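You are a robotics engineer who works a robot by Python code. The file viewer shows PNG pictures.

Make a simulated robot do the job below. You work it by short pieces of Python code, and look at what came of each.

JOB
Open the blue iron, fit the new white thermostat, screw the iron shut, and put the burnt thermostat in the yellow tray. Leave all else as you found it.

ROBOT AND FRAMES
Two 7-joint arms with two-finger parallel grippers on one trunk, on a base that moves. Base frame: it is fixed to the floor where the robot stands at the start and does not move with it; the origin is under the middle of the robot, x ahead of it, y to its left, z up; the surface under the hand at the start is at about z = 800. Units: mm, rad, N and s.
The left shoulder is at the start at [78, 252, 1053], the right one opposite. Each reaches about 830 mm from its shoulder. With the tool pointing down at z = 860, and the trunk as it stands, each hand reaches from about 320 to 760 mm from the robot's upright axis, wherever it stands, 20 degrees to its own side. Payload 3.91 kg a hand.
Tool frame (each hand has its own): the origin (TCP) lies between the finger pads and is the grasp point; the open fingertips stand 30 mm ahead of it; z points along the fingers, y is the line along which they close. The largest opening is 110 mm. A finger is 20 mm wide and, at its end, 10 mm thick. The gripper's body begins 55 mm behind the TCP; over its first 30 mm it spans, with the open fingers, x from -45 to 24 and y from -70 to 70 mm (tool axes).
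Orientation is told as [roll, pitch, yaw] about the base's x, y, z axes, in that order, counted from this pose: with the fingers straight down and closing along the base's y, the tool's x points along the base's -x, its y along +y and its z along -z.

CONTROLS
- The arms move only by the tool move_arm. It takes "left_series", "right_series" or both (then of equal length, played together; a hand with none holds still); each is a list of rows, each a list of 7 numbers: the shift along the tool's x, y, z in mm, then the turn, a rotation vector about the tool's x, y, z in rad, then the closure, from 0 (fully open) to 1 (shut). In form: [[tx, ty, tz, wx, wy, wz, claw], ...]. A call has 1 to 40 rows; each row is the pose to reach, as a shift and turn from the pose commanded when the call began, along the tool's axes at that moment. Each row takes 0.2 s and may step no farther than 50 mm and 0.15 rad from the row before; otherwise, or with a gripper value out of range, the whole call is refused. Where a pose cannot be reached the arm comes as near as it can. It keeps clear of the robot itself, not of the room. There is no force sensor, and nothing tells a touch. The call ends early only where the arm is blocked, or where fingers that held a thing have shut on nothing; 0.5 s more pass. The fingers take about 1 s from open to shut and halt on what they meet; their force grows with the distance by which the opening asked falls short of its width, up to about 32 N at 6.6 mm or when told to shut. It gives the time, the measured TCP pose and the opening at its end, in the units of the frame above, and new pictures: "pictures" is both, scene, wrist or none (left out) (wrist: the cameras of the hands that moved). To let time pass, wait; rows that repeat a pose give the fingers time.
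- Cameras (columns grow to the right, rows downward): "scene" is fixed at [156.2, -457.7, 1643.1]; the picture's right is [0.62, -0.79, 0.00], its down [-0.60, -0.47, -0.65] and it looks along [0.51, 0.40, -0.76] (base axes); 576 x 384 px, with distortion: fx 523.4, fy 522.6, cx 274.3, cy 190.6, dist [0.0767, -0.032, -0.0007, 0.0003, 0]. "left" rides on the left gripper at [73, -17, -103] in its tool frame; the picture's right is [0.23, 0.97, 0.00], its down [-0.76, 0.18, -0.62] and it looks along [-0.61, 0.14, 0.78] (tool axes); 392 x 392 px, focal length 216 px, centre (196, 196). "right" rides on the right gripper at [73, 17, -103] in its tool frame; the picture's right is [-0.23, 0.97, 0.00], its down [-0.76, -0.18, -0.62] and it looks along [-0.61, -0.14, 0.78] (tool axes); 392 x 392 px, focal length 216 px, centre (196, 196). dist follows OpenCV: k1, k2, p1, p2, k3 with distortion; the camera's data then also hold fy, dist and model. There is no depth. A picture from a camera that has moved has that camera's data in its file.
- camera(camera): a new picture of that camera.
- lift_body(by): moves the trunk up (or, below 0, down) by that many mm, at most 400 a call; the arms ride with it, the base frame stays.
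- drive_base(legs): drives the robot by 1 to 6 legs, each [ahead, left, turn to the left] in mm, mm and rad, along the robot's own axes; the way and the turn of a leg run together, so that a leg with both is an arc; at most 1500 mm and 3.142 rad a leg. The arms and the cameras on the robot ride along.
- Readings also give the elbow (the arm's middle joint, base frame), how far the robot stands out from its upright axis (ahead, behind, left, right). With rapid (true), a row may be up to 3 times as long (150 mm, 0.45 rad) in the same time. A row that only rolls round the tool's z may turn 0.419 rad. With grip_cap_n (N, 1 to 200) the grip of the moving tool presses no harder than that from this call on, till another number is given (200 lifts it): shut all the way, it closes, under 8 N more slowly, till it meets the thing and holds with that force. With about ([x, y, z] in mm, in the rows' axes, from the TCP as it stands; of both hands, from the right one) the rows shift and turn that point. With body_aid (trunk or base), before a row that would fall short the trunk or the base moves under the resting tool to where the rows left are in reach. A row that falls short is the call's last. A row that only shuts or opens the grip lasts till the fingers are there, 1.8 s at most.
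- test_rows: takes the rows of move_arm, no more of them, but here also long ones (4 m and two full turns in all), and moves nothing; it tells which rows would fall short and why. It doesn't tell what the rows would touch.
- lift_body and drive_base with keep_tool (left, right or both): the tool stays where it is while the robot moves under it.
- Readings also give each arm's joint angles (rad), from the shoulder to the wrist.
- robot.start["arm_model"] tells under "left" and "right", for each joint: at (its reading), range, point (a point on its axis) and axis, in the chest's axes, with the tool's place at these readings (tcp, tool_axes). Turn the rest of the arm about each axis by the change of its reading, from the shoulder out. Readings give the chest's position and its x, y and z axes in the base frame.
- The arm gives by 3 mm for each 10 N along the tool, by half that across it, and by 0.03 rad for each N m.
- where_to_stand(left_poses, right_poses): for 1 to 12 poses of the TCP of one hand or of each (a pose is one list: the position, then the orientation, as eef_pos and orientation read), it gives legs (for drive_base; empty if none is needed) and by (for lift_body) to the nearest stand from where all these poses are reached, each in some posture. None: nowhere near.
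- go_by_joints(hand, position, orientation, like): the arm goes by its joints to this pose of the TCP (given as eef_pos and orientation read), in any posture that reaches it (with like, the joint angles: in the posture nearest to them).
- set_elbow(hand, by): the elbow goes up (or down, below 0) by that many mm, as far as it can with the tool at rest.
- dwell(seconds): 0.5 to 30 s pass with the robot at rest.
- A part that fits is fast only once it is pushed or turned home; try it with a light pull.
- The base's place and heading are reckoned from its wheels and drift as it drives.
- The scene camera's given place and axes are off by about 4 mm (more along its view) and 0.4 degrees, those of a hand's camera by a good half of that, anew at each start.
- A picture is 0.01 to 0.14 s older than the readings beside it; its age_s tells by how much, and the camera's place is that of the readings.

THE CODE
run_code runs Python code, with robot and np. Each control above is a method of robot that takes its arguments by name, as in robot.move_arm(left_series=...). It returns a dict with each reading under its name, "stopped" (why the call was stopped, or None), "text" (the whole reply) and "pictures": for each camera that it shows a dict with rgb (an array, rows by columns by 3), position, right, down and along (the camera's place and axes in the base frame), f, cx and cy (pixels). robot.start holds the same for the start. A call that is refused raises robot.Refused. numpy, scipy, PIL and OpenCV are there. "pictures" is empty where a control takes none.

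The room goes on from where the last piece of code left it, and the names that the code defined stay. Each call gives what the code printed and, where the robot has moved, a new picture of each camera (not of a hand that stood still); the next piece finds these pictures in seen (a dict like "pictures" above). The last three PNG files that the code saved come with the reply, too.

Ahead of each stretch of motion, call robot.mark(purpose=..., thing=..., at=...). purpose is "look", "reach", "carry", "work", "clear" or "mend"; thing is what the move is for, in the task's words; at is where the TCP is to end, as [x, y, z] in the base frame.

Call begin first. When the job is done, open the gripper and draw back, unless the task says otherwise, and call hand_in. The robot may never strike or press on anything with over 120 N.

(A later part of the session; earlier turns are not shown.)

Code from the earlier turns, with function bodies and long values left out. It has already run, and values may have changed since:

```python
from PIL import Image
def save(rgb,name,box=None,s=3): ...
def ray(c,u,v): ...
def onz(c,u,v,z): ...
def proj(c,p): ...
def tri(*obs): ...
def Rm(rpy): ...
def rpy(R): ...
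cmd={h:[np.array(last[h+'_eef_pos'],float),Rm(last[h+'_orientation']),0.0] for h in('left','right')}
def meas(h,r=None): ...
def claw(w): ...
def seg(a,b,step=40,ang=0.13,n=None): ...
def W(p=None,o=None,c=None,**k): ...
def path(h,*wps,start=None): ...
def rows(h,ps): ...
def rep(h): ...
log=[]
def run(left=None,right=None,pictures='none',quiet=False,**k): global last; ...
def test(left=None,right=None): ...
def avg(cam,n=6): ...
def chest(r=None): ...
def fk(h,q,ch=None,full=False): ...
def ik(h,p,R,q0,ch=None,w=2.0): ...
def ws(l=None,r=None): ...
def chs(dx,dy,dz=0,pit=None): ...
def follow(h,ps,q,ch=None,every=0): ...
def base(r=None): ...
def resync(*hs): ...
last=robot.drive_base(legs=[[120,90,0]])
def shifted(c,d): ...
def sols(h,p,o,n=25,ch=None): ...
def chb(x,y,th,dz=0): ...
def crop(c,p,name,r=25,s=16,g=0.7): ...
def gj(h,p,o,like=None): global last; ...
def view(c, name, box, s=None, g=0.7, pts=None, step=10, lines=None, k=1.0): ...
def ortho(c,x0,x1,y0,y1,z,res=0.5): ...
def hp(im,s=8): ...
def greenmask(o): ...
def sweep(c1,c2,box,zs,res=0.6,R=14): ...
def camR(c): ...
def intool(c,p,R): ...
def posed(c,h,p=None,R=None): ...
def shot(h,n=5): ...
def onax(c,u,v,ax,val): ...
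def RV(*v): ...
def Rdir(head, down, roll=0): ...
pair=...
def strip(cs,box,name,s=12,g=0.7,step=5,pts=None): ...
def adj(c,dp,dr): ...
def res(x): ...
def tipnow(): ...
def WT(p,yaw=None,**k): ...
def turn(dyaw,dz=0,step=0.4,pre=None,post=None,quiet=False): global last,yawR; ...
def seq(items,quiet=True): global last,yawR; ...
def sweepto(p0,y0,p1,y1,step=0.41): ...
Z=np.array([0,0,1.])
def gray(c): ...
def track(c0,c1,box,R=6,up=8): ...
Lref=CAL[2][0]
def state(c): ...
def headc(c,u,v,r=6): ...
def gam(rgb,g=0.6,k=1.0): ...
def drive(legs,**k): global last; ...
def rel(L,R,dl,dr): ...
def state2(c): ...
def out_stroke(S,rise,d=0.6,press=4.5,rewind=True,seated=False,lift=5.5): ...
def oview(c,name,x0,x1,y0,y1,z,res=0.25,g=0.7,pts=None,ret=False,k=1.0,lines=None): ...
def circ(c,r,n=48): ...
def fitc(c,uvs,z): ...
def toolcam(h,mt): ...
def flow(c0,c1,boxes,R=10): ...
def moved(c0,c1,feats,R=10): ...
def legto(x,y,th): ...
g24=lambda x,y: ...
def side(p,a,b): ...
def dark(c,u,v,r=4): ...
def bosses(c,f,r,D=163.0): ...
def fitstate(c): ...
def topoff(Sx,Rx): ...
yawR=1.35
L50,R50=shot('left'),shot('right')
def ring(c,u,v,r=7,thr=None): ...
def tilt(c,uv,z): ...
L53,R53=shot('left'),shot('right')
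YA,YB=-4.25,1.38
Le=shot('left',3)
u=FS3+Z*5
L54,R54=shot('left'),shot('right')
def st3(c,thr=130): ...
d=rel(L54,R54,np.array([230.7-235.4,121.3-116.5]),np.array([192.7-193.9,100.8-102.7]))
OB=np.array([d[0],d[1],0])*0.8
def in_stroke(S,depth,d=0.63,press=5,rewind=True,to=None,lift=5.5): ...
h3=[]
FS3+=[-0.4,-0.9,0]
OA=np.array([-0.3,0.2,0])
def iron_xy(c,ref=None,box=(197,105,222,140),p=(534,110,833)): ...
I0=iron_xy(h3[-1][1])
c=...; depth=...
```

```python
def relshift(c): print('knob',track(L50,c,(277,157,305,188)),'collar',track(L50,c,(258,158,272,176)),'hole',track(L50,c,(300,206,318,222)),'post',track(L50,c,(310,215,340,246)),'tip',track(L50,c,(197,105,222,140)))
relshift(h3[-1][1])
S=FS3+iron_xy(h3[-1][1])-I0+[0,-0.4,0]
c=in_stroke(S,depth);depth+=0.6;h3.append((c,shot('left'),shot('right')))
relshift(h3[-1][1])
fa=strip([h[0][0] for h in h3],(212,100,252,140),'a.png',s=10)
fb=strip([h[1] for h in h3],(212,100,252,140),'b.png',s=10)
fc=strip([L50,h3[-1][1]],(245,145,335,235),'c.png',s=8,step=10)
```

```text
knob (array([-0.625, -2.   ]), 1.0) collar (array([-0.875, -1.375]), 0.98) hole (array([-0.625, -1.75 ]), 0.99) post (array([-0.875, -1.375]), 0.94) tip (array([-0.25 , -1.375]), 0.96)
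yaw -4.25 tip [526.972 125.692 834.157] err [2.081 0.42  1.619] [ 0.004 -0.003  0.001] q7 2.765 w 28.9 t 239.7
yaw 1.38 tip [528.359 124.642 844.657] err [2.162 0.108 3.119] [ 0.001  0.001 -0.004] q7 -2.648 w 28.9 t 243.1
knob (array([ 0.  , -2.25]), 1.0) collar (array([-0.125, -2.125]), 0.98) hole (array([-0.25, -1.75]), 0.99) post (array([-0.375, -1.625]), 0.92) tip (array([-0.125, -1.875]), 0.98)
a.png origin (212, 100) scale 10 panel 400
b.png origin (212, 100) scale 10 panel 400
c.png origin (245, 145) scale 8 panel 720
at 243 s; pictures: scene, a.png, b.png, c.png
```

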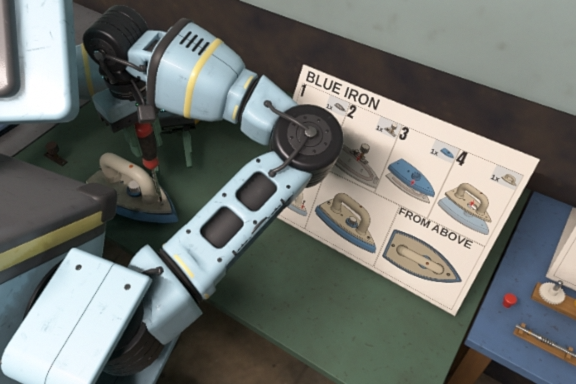

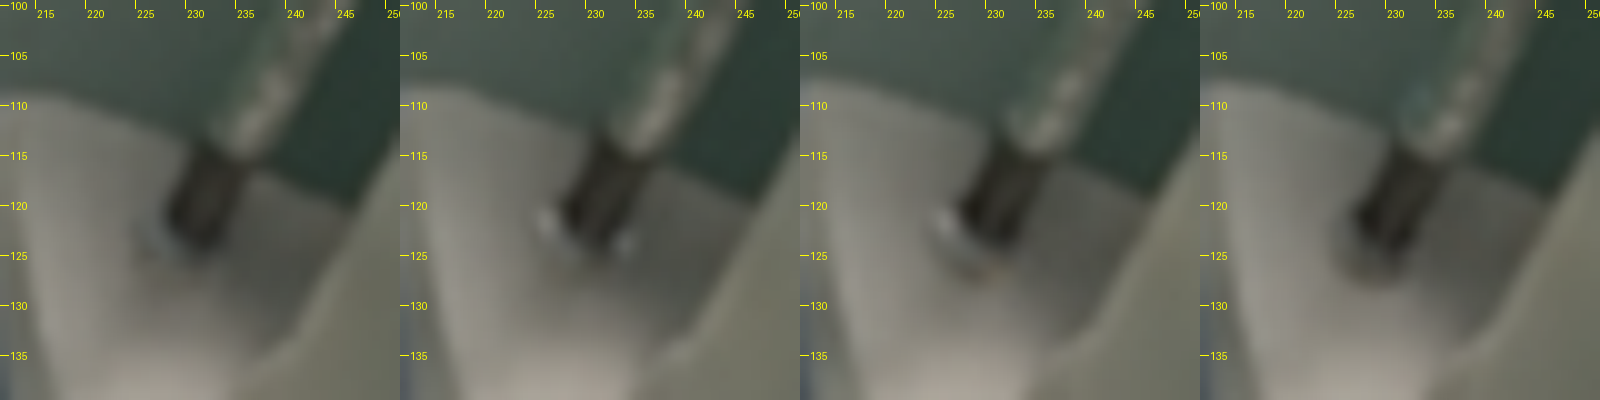

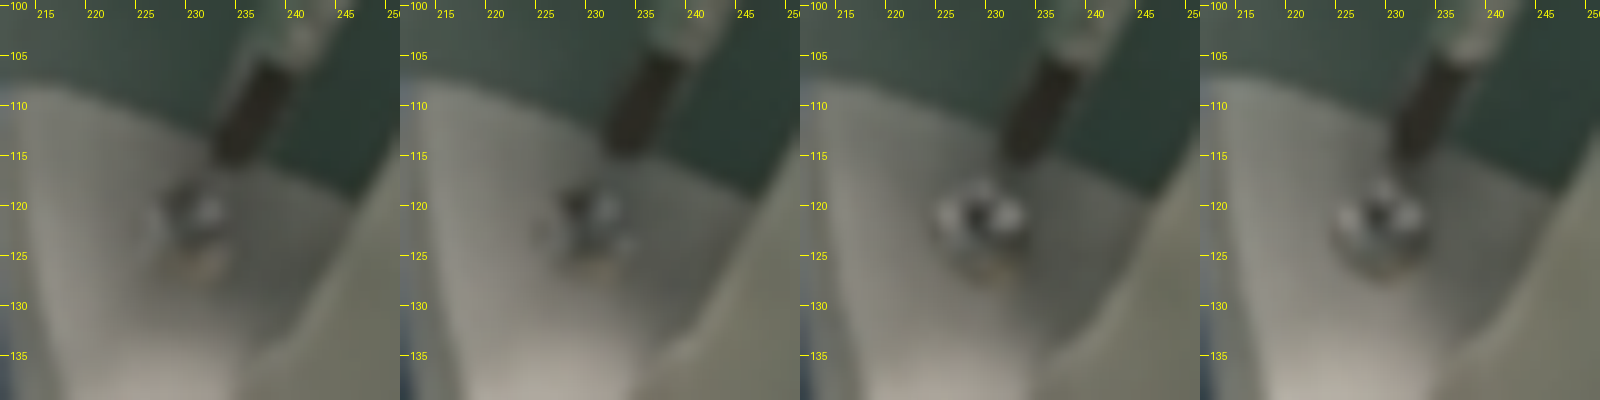

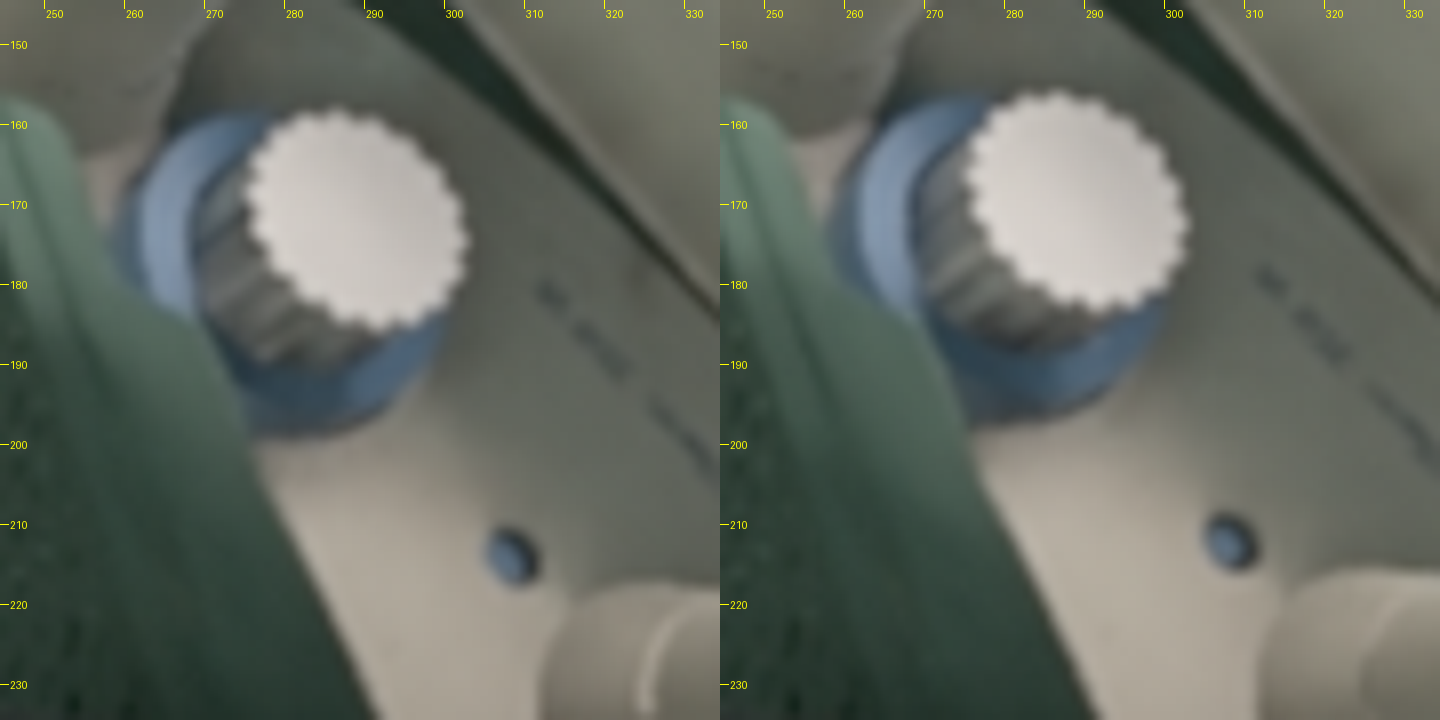

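```python
def snug(S,depth,ref,boxes,first=1.6,step=0.3,press=5.5,thr=1.6,seated=False):
    def pos(y): f=(YB-y)/(YB-YA);return S+OB+(OA-OB)*f-Z*(depth+0.5*f+press)
    y=yawR-first
    seq(([] if seated else [(S+OB-Z*(depth-1),yawR),(pos(yawR),yawR)])+sweepto(pos(yawR),yawR,pos(y),y))
    prev=None;out=[]
    while True:
        c=shot('left',2);out.append(c)
        a,qa=track(ref,c,boxes[0],R=8);b,qb=track(ref,c,boxes[1],R=25);sw=b-a
        print('   near',a,qa,'far',b,qb)
        if np.linalg.norm(sw-(prev if prev is not None else 0))>thr or qb<0.85 or last['stopped']: print('tight / moved');return out,True
        prev=sw
        if y<=YA+1e-6: return out,False
        y=max(YA,y-step);seq([(pos(y),y)])
S=FS3+iron_xy(h3[-1][1])-I0+[0,-0.2,0]
bx=[(197,103,222,138),(275,153,305,188)]
o,done=snug(S,depth,h3[-1][1],bx)
L55,R55=shot('left'),shot('right')
fa=strip([h3[-1][0][0],o[0],L55],(212,100,252,140),'a.png',s=13)
fb=strip([h3[-1][2],R55],(155,85,235,240),'b.png',s=6,step=10)
```

```text
yaw -0.22 tip [527.499 124.721 833.544] err [2.127 1.425 2.631] [ 0.005 -0.004 -0.001] q7 -1.117 w 28.9 t 244.8
   near [-0.25   0.125] 0.98 far [-0.375  0.125] 1.0
yaw -0.52 tip [527.425 124.777 833.518] err [1.098 0.275 3.258] [ 0.002 -0.006  0.   ] q7 -0.829 w 28.9 t 245.4
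   near [-0.25   0.625] 0.98 far [-0.625  0.5  ] 1.0
yaw -0.82 tip [527.351 124.833 833.491] err [1.496 1.327 2.984] [ 0.001 -0.003 -0.001] q7 -0.545 w 28.9 t 246.2
   near [-0.25  0.25] 0.98 far [-0.5   0.25] 1.0
yaw -1.12 tip [527.277 124.889 833.465] err [2.054 0.299 3.011] [ 0.002  0.001 -0.005] q7 -0.262 w 28.9 t 246.8
   near [-0.25   0.375] 0.98 far [-0.625  0.375] 1.0
yaw -1.42 tip [527.203 124.945 833.438] err [1.909 0.497 2.938] [-0.     0.001 -0.002] q7 0.038 w 28.9 t 247.4
   near [-0.125  0.25 ] 0.99 far [-0.375  0.25 ] 1.0
yaw -1.72 tip [527.129 125.001 833.411] err [1.599 2.117 2.964] [ 0.003  0.004 -0.001] q7 0.326 w 28.9 t 248.1
   near [-0.25  -0.125] 0.98 far [-0.25  0.  ] 1.0
yaw -2.02 tip [527.055 125.057 833.385] err [1.758 0.542 2.491] [ 0.004  0.006 -0.001] q7 0.628 w 28.9 t 248.8
   near [-0.125  0.25 ] 0.99 far [-0.375  0.125] 1.0
yaw -2.32 tip [526.981 125.113 833.358] err [0.214 0.647 2.817] [ 0.008  0.001 -0.004] q7 0.922 w 28.9 t 249.4
   near [-0.25  0.5 ] 0.98 far [-0.375  0.375] 1.0
yaw -2.62 tip [526.907 125.169 833.331] err [0.286 0.701 2.844] [ 0.008  0.    -0.001] q7 1.223 w 28.9 t 250.0
   near [-0.375  0.125] 0.98 far [-0.625  0.125] 1.0
yaw -2.92 tip [526.833 125.225 833.305] err [0.384 0.866 2.771] [ 0.006 -0.001 -0.002] q7 1.536 w 28.9 t 250.6
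   near [-0.375  0.125] 0.98 far [-0.5    0.125] 1.0
yaw -3.22 tip [526.759 125.28  833.278] err [1.506 0.506 3.197] [ 0.009 -0.005 -0.   ] q7 1.831 w 28.9 t 251.2
   near [-0.5   0.25] 0.98 far [-0.625  0.25 ] 1.0
yaw -3.52 tip [526.686 125.336 833.251] err [1.838 0.284 3.124] [ 0.011 -0.003 -0.004] q7 2.135 w 28.9 t 251.8
   near [-0.5    0.125] 0.98 far [-0.625  0.125] 1.0
yaw -3.82 tip [526.612 125.392 833.225] err [ 0.957 -0.229  2.351] [ 0.012 -0.008 -0.003] q7 2.423 w 28.9 t 252.4
   near [-0.375  0.125] 0.98 far [-0.5    0.125] 1.0
yaw -4.12 tip [526.538 125.448 833.198] err [ 1.433 -0.055  2.377] [ 0.008 -0.005 -0.   ] q7 2.707 w 28.9 t 253.2
   near [-0.5   0.25] 0.98 far [-0.625  0.25 ] 1.0
yaw -4.25 tip [526.506 125.473 833.187] err [ 1.247 -0.161  2.389] [ 0.006 -0.006 -0.003] q7 2.829 w 28.9 t 253.7
   near [-0.125 -0.125] 0.99 far [-0.375 -0.125] 1.0
a.png origin (212, 100) scale 13 panel 520
b.png origin (155, 85) scale 6 panel 480
at 254 s; pictures: scene, right, a.png, b.png
```

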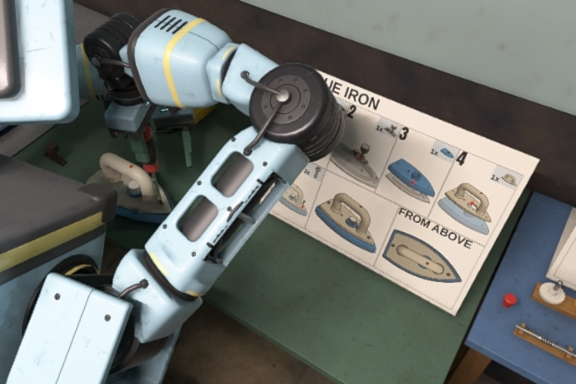

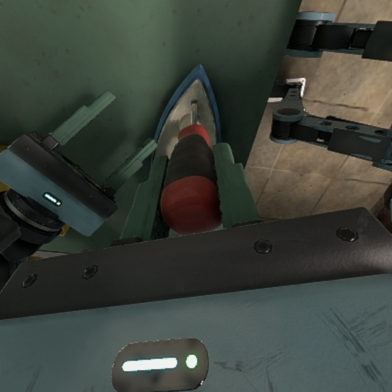

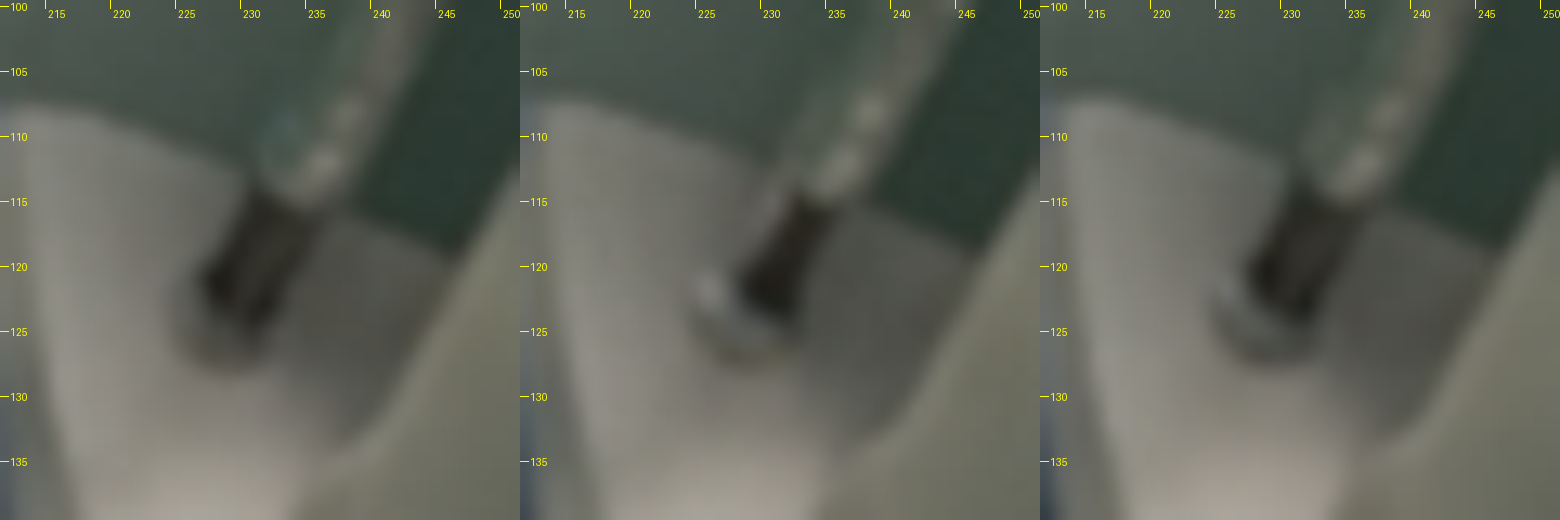

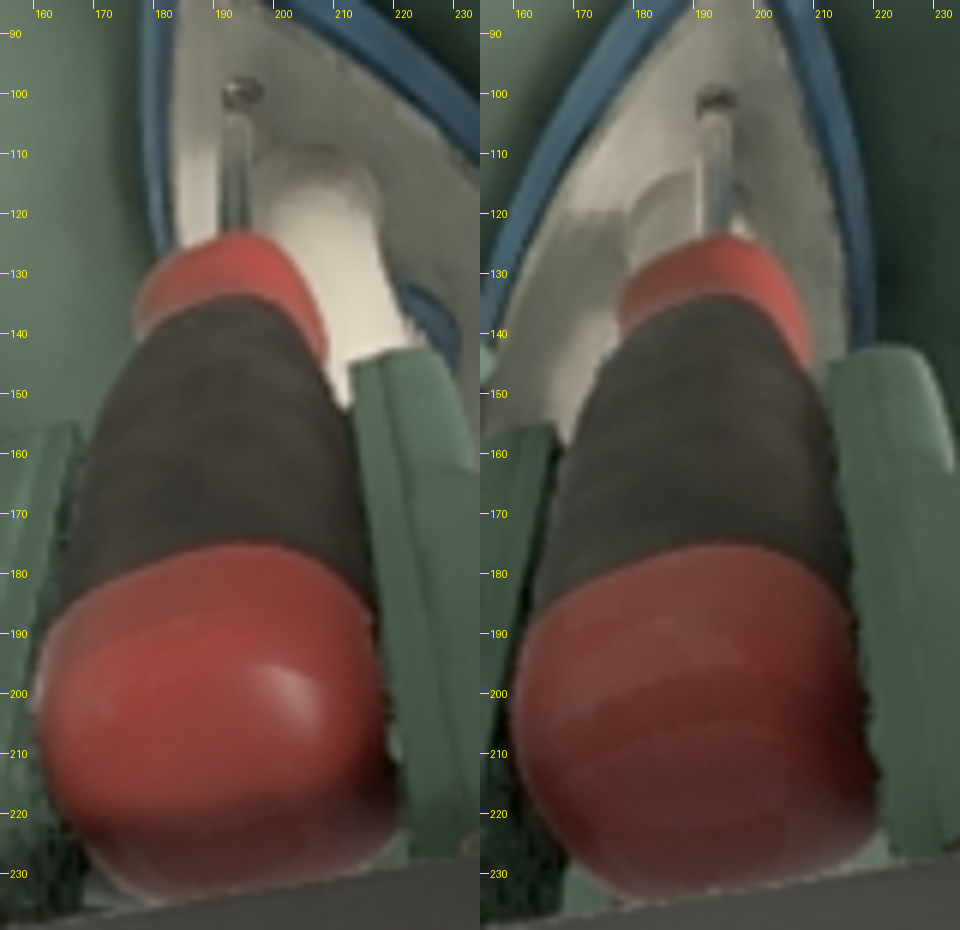

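```python
depth+=0.45
u=tipnow()+Z*11.5
seq([(u,YA)]+sweepto(u,YA,S+OB+Z*(6-depth),YB))
h3.append(((L55,R55),shot('left',8),shot('right',8)))
for c in [Le]+[h[0][0] for h in h3]:
    a=track(L55,c,(228,108,240,125),R=4)[0];b=track(L55,c,(197,103,222,138),R=4)[0];print(a-b)
fb=strip([h[1] for h in h3[-3:]],(212,100,252,140),'b.png',s=13)
Lt=posed(Lref,'left',Lref['tp'],Lref['tR'])
Image.fromarray(np.hstack([oview(c,0,500,555,95,150,835.4,0.08,ret=True,k=k) for c,k in((Lt,1),(h3[-1][1],2))])).save('a.png')
fc=strip([h[2] for h in h3[-3:]],(178,82,212,118),'c.png',s=14)
```

```text
yaw 1.38 tip [527.893 124.422 844.737] err [1.828 0.927 1.839] [ 0.001  0.001 -0.002] q7 -2.649 w 28.9 t 257.1
[ 1.    -1.375]
[ 1.  -1.5]
[ 0.5   -1.125]
[ 0.375 -0.625]
[ 0.    -0.125]
[0. 0.]
b.png origin (212, 100) scale 13 panel 520
c.png origin (178, 82) scale 14 panel 476
at 257 s; pictures: scene, right, b.png, a.png, c.png
```

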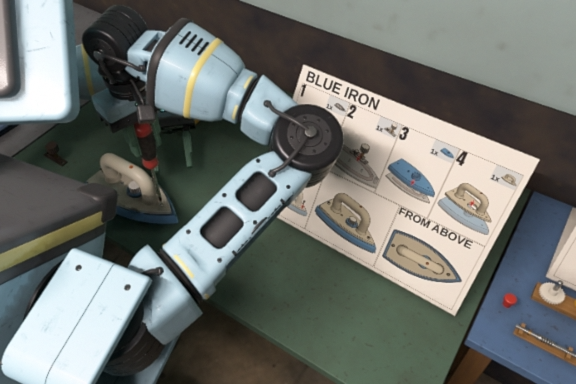

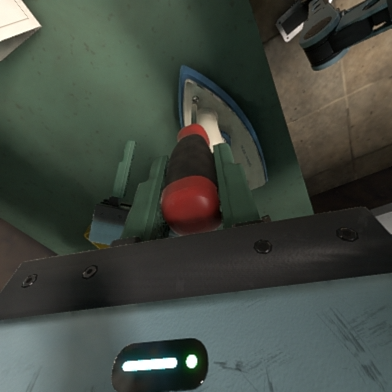

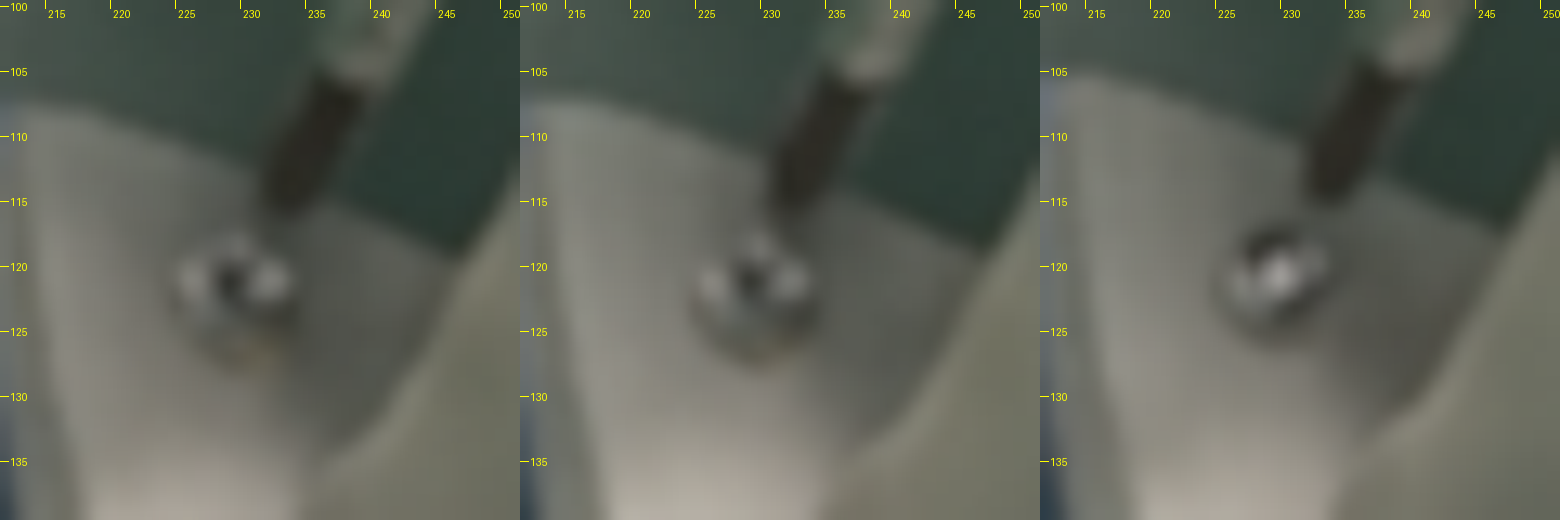

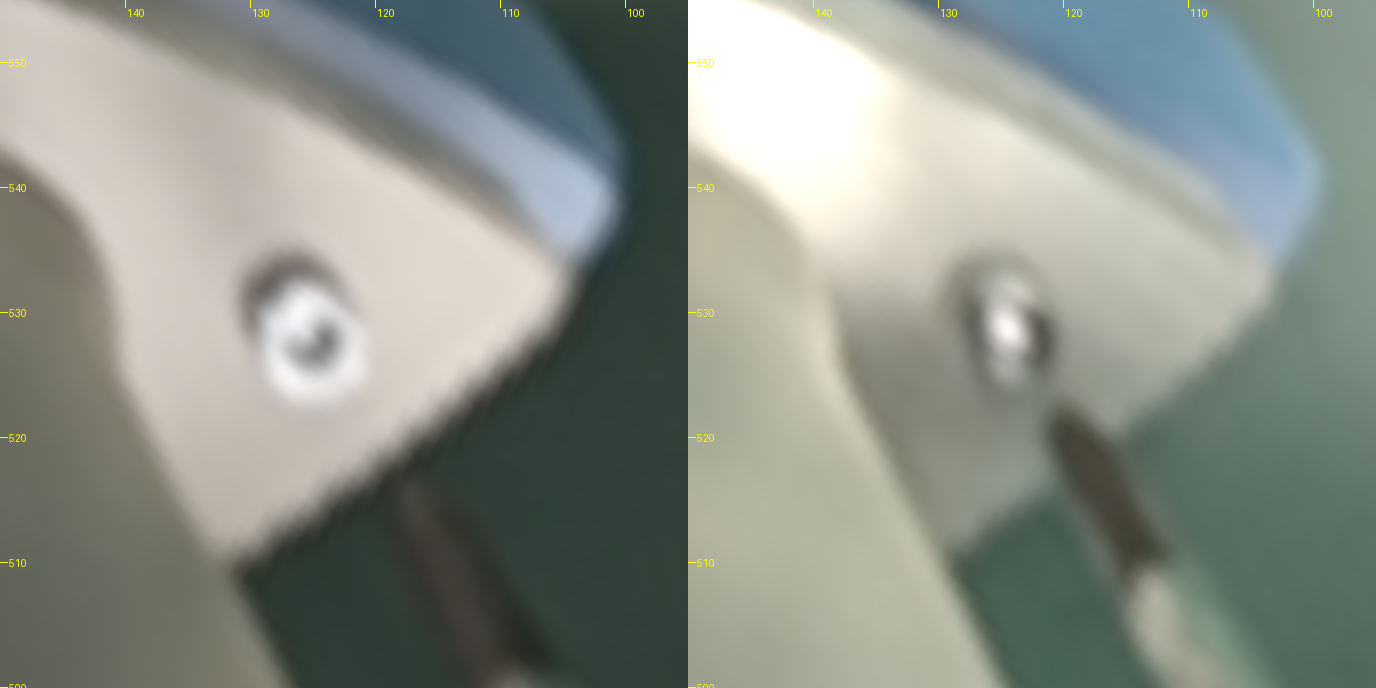

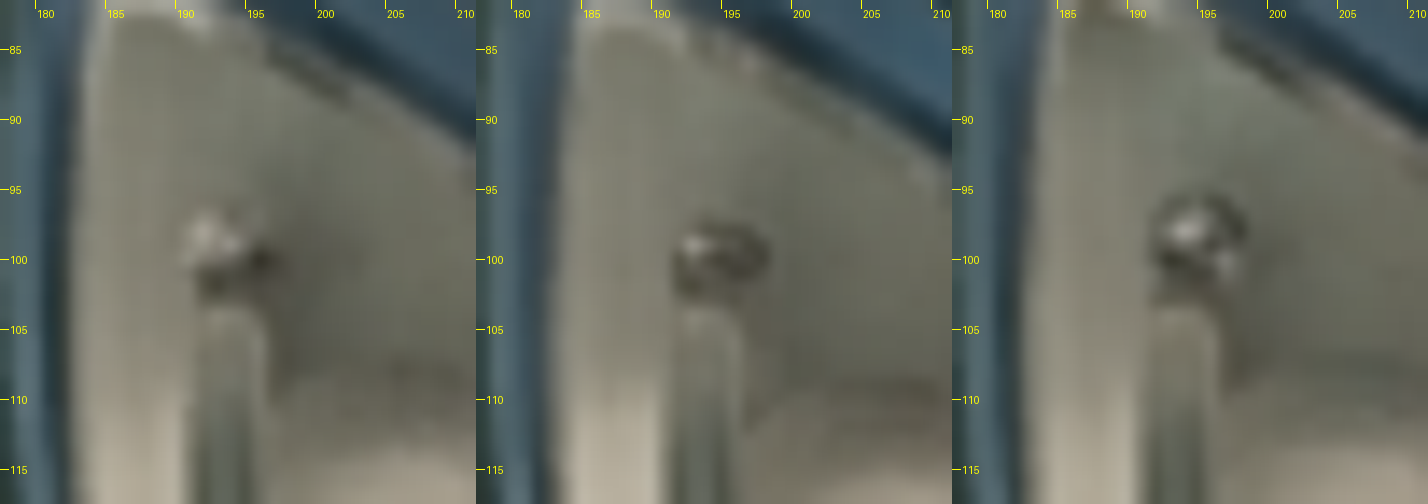

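```python
Lx,Rx=h3[-1][1],h3[-1][2]
d=rel(Lx,Rx,np.array([229.7-233.3,120.6-115.8]),np.array([195.0-193.9,99.0-102.7]));Hs=tipnow()+d;print(Hs)
Hs[2]=838.5
def firm(Hs,ref,boxes,press=8.5,step=0.3,total=2.1,thr=1.3):
    seq([(Hs+Z*2,yawR),(Hs-Z*3,yawR),(Hs-Z*press,yawR)])
    y0=yawR;out=[];prev=None
    while True:
        c=shot('left',2);out.append((c,shot('right',2)))
        a,qa=track(ref,c,boxes[0],R=8);b,qb=track(ref,c,boxes[1],R=25);sw=b-a
        hd=track(out[0][1],out[-1][1],(175,118,212,145),R=4)
        print('   near',a,qa,'far',b,qb,'handle',hd)
        if (prev is not None and np.linalg.norm(sw-prev)>thr) or qb<0.85 or last['stopped']: print('tight / moved');return out,True
        if prev is None: prev=sw
        if yawR<=y0-total+1e-6: return out,False
        seq([(Hs-Z*press,yawR-step)])
o,done=firm(Hs,Lx,[(197,101,222,136),(275,151,305,186)])
fa=strip([x[0] for x in o][:8],(220,103,242,133),'a.png',s=9)
fb=strip([o[0][1],o[-1][1]],(155,85,235,240),'b.png',s=6,step=10)
```

```text
rel [-1.609 -1.553 -9.469] [ 0.331  0.11  -0.4   -0.207]
[526.284 122.869 835.267]
yaw 1.38 tip [526.284 122.869 830.   ] err [1.536 1.28  7.075] [ 0.008 -0.008 -0.005] q7 -2.632 w 28.9 t 258.0
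   near [-0.5    0.375] 0.99 far [-0.75  0.25] 1.0 handle (array([0., 0.]), 1.0)
yaw 1.08 tip [526.284 122.869 830.   ] err [2.64  1.686 7.375] [ 0.008 -0.001 -0.003] q7 -2.351 w 28.9 t 258.8
   near [-0.5  0.5] 0.99 far [-0.625  0.5  ] 1.0 handle (array([ 0.5  , -0.125]), 0.88)
yaw 0.78 tip [526.284 122.869 830.   ] err [2.642 1.516 7.375] [ 0.01  -0.001 -0.004] q7 -2.056 w 28.9 t 259.5
   near [-0.5    0.375] 0.99 far [-0.625  0.375] 1.0 handle (array([ 4., -4.]), 0.72)
yaw 0.48 tip [526.284 122.869 830.   ] err [ 1.227 -0.597  5.575] [ 0.008 -0.005 -0.002] q7 -1.766 w 28.9 t 260.2
   near [-0.5   0.25] 0.99 far [-0.625  0.25 ] 1.0 handle (array([ 4., -4.]), 0.43)
yaw 0.18 tip [526.284 122.869 830.   ] err [ 0.985 -0.818  5.475] [ 0.011 -0.004  0.004] q7 -1.478 w 28.9 t 260.7
   near [-0.625  0.375] 0.99 far [-0.625  0.375] 1.0 handle (array([0.75, 4.  ]), 0.24)
yaw -0.12 tip [526.284 122.869 830.   ] err [1.421 1.293 5.775] [ 0.005 -0.005  0.007] q7 -1.196 w 28.9 t 261.3
   near [-0.5    0.375] 0.99 far [-0.75   0.375] 1.0 handle (array([1.375, 4.   ]), 0.5)
yaw -0.42 tip [526.284 122.869 830.   ] err [1.149 1.37  5.775] [ 0.    -0.004  0.01 ] q7 -0.908 w 28.9 t 261.9
   near [-0.5    0.375] 0.99 far [-0.625  0.25 ] 1.0 handle (array([1.375, 4.   ]), 0.57)
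yaw -0.72 tip [526.284 122.869 830.   ] err [3.094 1.642 5.775] [ 0.004 -0.006  0.005] q7 -0.614 w 28.9 t 262.6
   near [-1.75   0.125] 0.92 far [-8.875  6.75 ] 0.95 handle (array([1.25, 4.  ]), 0.62)
tight / moved
a.png origin (220, 103) scale 9 panel 198
b.png origin (155, 85) scale 6 panel 480
at 263 s; pictures: scene, right, a.png, b.png
```

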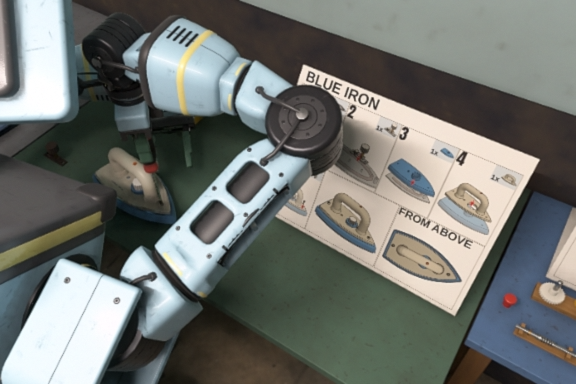

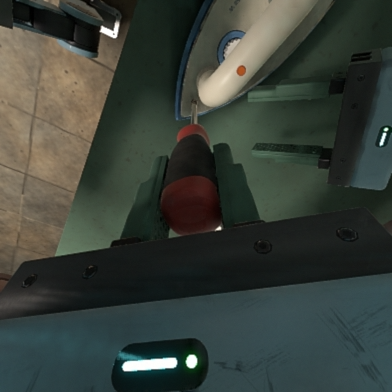

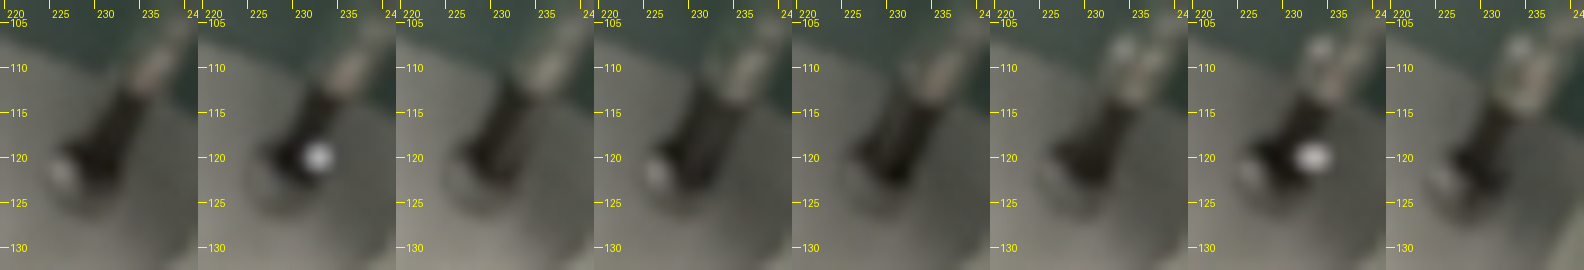

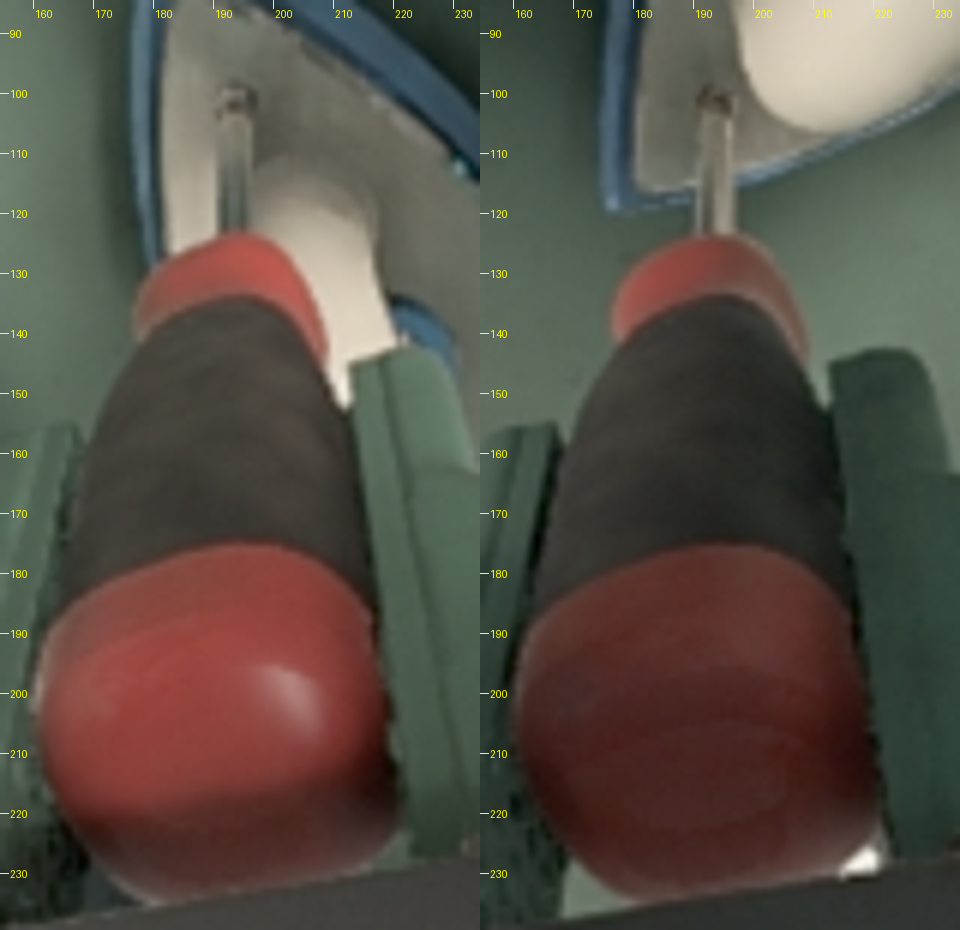

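```python
RS2=np.array([537,286,842.])
robot.mark(purpose='reach',thing='rear screw of the blue iron',at=(RS2+Z*190).tolist())
seq([(Hs-Z*4,yawR+0.08),(Hs+Z*10,yawR+0.08)])
L56=shot('left')
k0=onz(L50,289,171.5,853);dk=track(L50,L56,(277,157,305,188),R=20)[0];k1=onz(L50,*(np.array([289,171.5])+dk),853)
f1_=iron_xy(L56,p=(530,127,835),box=(197,105,222,140));print(k1-k0,f1_,Hs)
pr=path('right',WT([528,122,890],yawR+0.28,n=2),WT([532,135,932],yawR+0.56,n=2),WT([538,280,932],1.1,n=9),WT([538,290,905],1.38,n=2))
pl=path('left',W([645,190,888],n=3),W([645,300,888],n=6),W([620,336,879],n=3))
x=test(pl,pr)
if 'every row' in x['text']:
    r=run(pl,pr);yawR=1.38
    L57,R57=shot('left'),shot('right')
    fa,fb=pair(L57,R57,RS2,r=25,pts=[RS2])
```

```text
yaw -0.64 tip [526.284 122.869 848.5  ] err [1.295 0.592 0.675] [ 0.007 -0.003 -0.001] q7 -0.693 w 28.9 t 263.4
[ 8.895 -2.128  0.   ] [-1.238 -5.01   0.   ] [526.284 122.869 838.5  ]
every row is in reach
left pos [641.9 207.1 889.4] rpy [-0.012  1.024  0.833] w 55.1 | err [  21.9 -128.9   10.4] [-0.007 -0.003  0.002] | q [2.03, 0.058, -1.566, 0.75, 2.484, -1.768, 1.339] elbow [458.4, 429.0, 1013.0]
right pos [ 530.1  133.9 1105.5] rpy [ 0.003 -0.001 -0.123] w 28.9 | err [  -7.079 -154.95    24.875] [ 0.003  0.001 -1.503] | q [2.608, 0.403, -1.356, 1.803, -1.049, 1.829, -1.246] elbow [564.2, -158.7, 1199.7]
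a.png origin (205, 81) scale 20
b.png origin (168, 62) scale 20
at 265 s; pictures: scene, right, left, a.png, b.png
```

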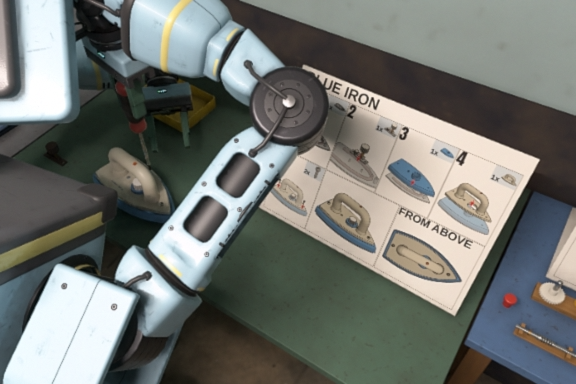

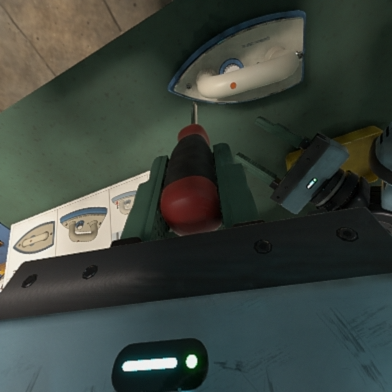

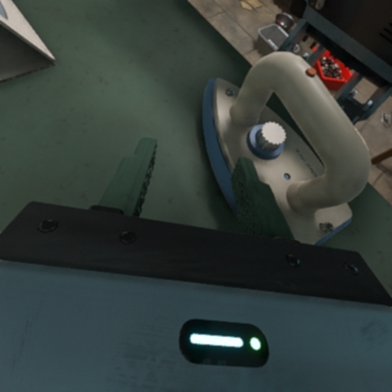

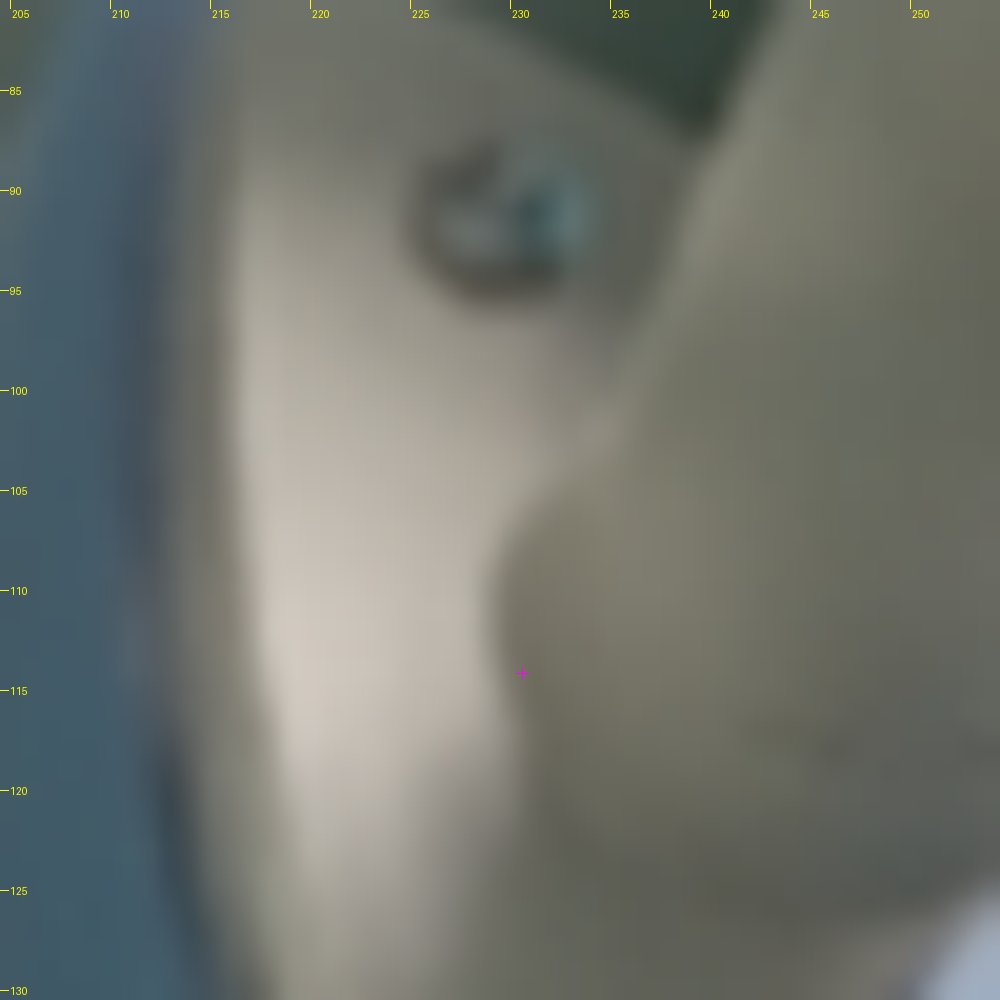

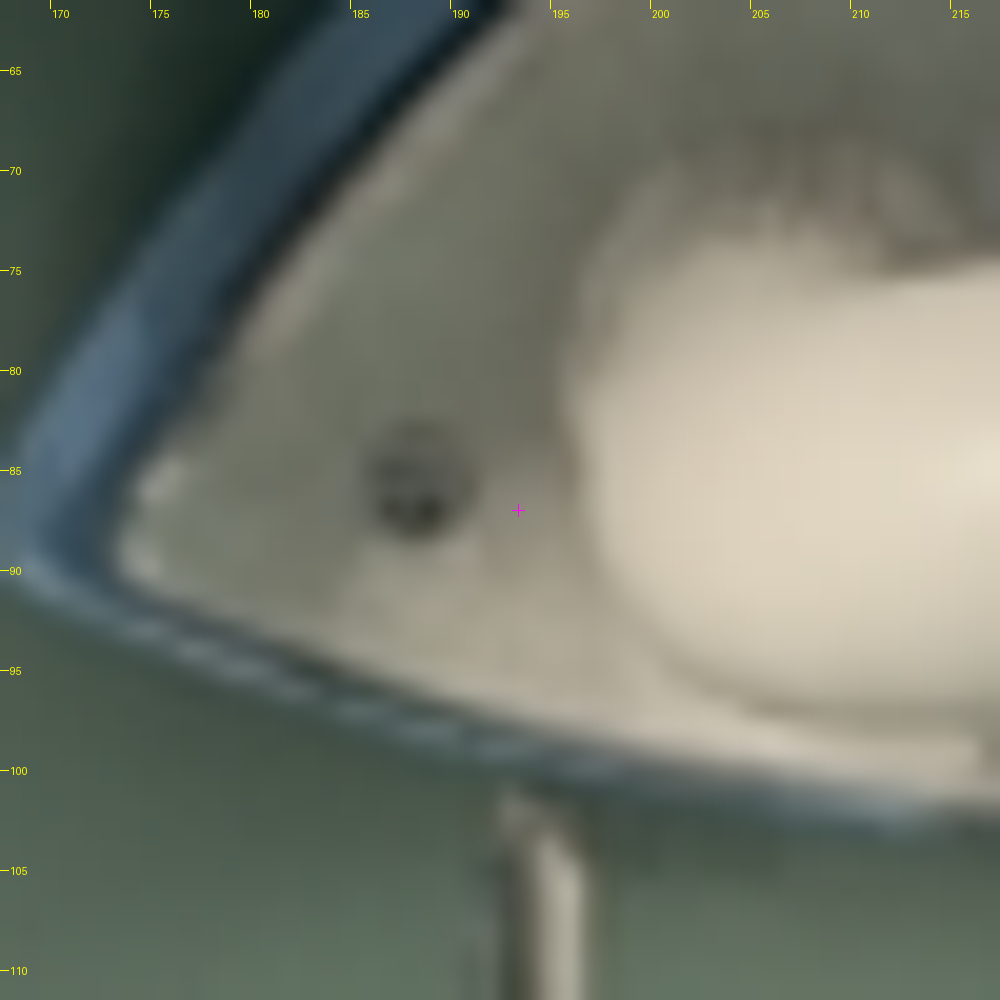

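```python
print(last['text']);print({k:v for k,v in last.items() if k not in('pictures','text')}.keys())
print(pl[3][0],pr[3][0],rpy(pr[3][1]))
for i,r_ in enumerate(log):
    if 'short' in r_['text']: print(i,r_['clock'],[l for l in r_['text'].split('\n') if 'short' in l])
```

```text
clock: 264.9
left_eef_pos: [641.9, 207.1, 889.4]
left_orientation: [-0.012, 1.024, 0.833]
left_width: 55.1
left_joint angles: [2.03, 0.058, -1.566, 0.75, 2.484, -1.768, 1.339]
left_elbow: [458.4, 429.0, 1013.0]
right_eef_pos: [530.1, 133.9, 1105.5]
right_orientation: [0.003, -0.001, -0.123]
right_width: 28.9
right_joint angles: [2.608, 0.403, -1.356, 1.803, -1.049, 1.829, -1.246]
right_elbow: [564.2, -158.7, 1199.7]
right hand out of reach, approached as far as the arm can: row 4 (row 4: the arm would meet the robot's body; short by 6.0 mm and 0.035 rad)
left joints allow a turn about the tool's z of: [4.363, -1.745]
right joints allow a turn about the tool's z of: [4.363, -1.745]
trunk travel left (down, up): [-316.0, 198.0]
robot x, y, heading: [125.7, 93.4, 0.256]
stands out: [725.0, 313.0, 315.0, 420.0]
chest position: [183.3, 110.2, 1063.5]
chest axes: [[0.813, 0.2136, -0.5416], [-0.254, 0.9672, 0.0001], [0.5239, 0.1375, 0.8406]]
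dict_keys(['stopped', 'clock', 'left_eef_pos', 'left_orientation', 'left_width', 'left_joint angles', 'left_elbow', 'right_eef_pos', 'right_orientation', 'right_width', 'right_joint angles', 'right_elbow', 'right hand out of reach, approached as far as the arm can', "left joints allow a turn about the tool's z of", "right joints allow a turn about the tool's z of", 'trunk travel left (down, up)', 'robot x, y, heading', 'stands out', 'chest position', 'chest axes'])
[645.    208.333 888.   ] [ 530.767  135.688 1107.625] [ 0.    0.   -0.08]
121 264.9 ["right hand out of reach, approached as far as the arm can: row 4 (row 4: the arm would meet the robot's body; short by 6.0 mm and 0.035 rad)"]
at 265 s; pictures: none, as the robot has not moved
```

```python
cmd['left']=[pl[3][0].copy(),pl[3][1].copy(),pl[3][2]]
yawR=-0.116;cmd['right']=[np.array([529.6,133.5,1103.]),Rm([0,0,yawR]),1.0]
Lm=posed(L57,'left');print('rear screw',onz(Lm,327,227,842),'front',onz(Lm,229.8,90.7,838.7))
_run=run
def short(r): return [f'{k}: {v}' for k,v in r.items() if 'out of reach' in k]
def run(*a,**k):
    r=_run(*a,**k)
    if short(r): raise RuntimeError(short(r))
    return r
_seq=seq
def seq(*a,**k):
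    r=_seq(*a,**k)
    if short(r): raise RuntimeError(short(r))
    return r
pr=path('right',WT([565,185,925],0.44,n=4),WT([560,260,922],1.0,n=4),WT([540,292,905],1.38,n=3))
pl=path('left',W([645,300,888],n=4),W([620,336,879],n=3))
x=test(pl,pr)
if 'every row' in x['text']:
    r=run(pl,pr);yawR=1.38
    L57,R57=shot('left'),shot('right')
    fa,fb=pair(L57,R57,RS2,r=25,pts=[RS2])
```

```text
rear screw [547.606 289.041 842.   ] front [534.05  128.284 838.7  ]
every row is in reach
left pos [618.3 335.2 879.5] rpy [-0.012  1.024  0.833] w 55.1 | err [-1.7 -0.8  0.5] [-0.007 -0.003  0.002] | q [2.009, 0.34, -1.545, 0.895, 2.438, -1.876, 1.251] elbow [427.3, 519.2, 1009.9]
right pos [ 543.1  292.4 1080.9] rpy [-0.001 -0.003  1.374] w 28.9 | err [3.921 1.55  0.275] [ 0.003 -0.002 -0.006] | q [2.52, -0.066, -1.365, 1.272, -1.253, 1.838, -2.84] elbow [544.1, -3.1, 1181.4]
a.png origin (205, 81) scale 20
b.png origin (169, 60) scale 20
at 268 s; pictures: scene, right, left, a.png, b.png
```

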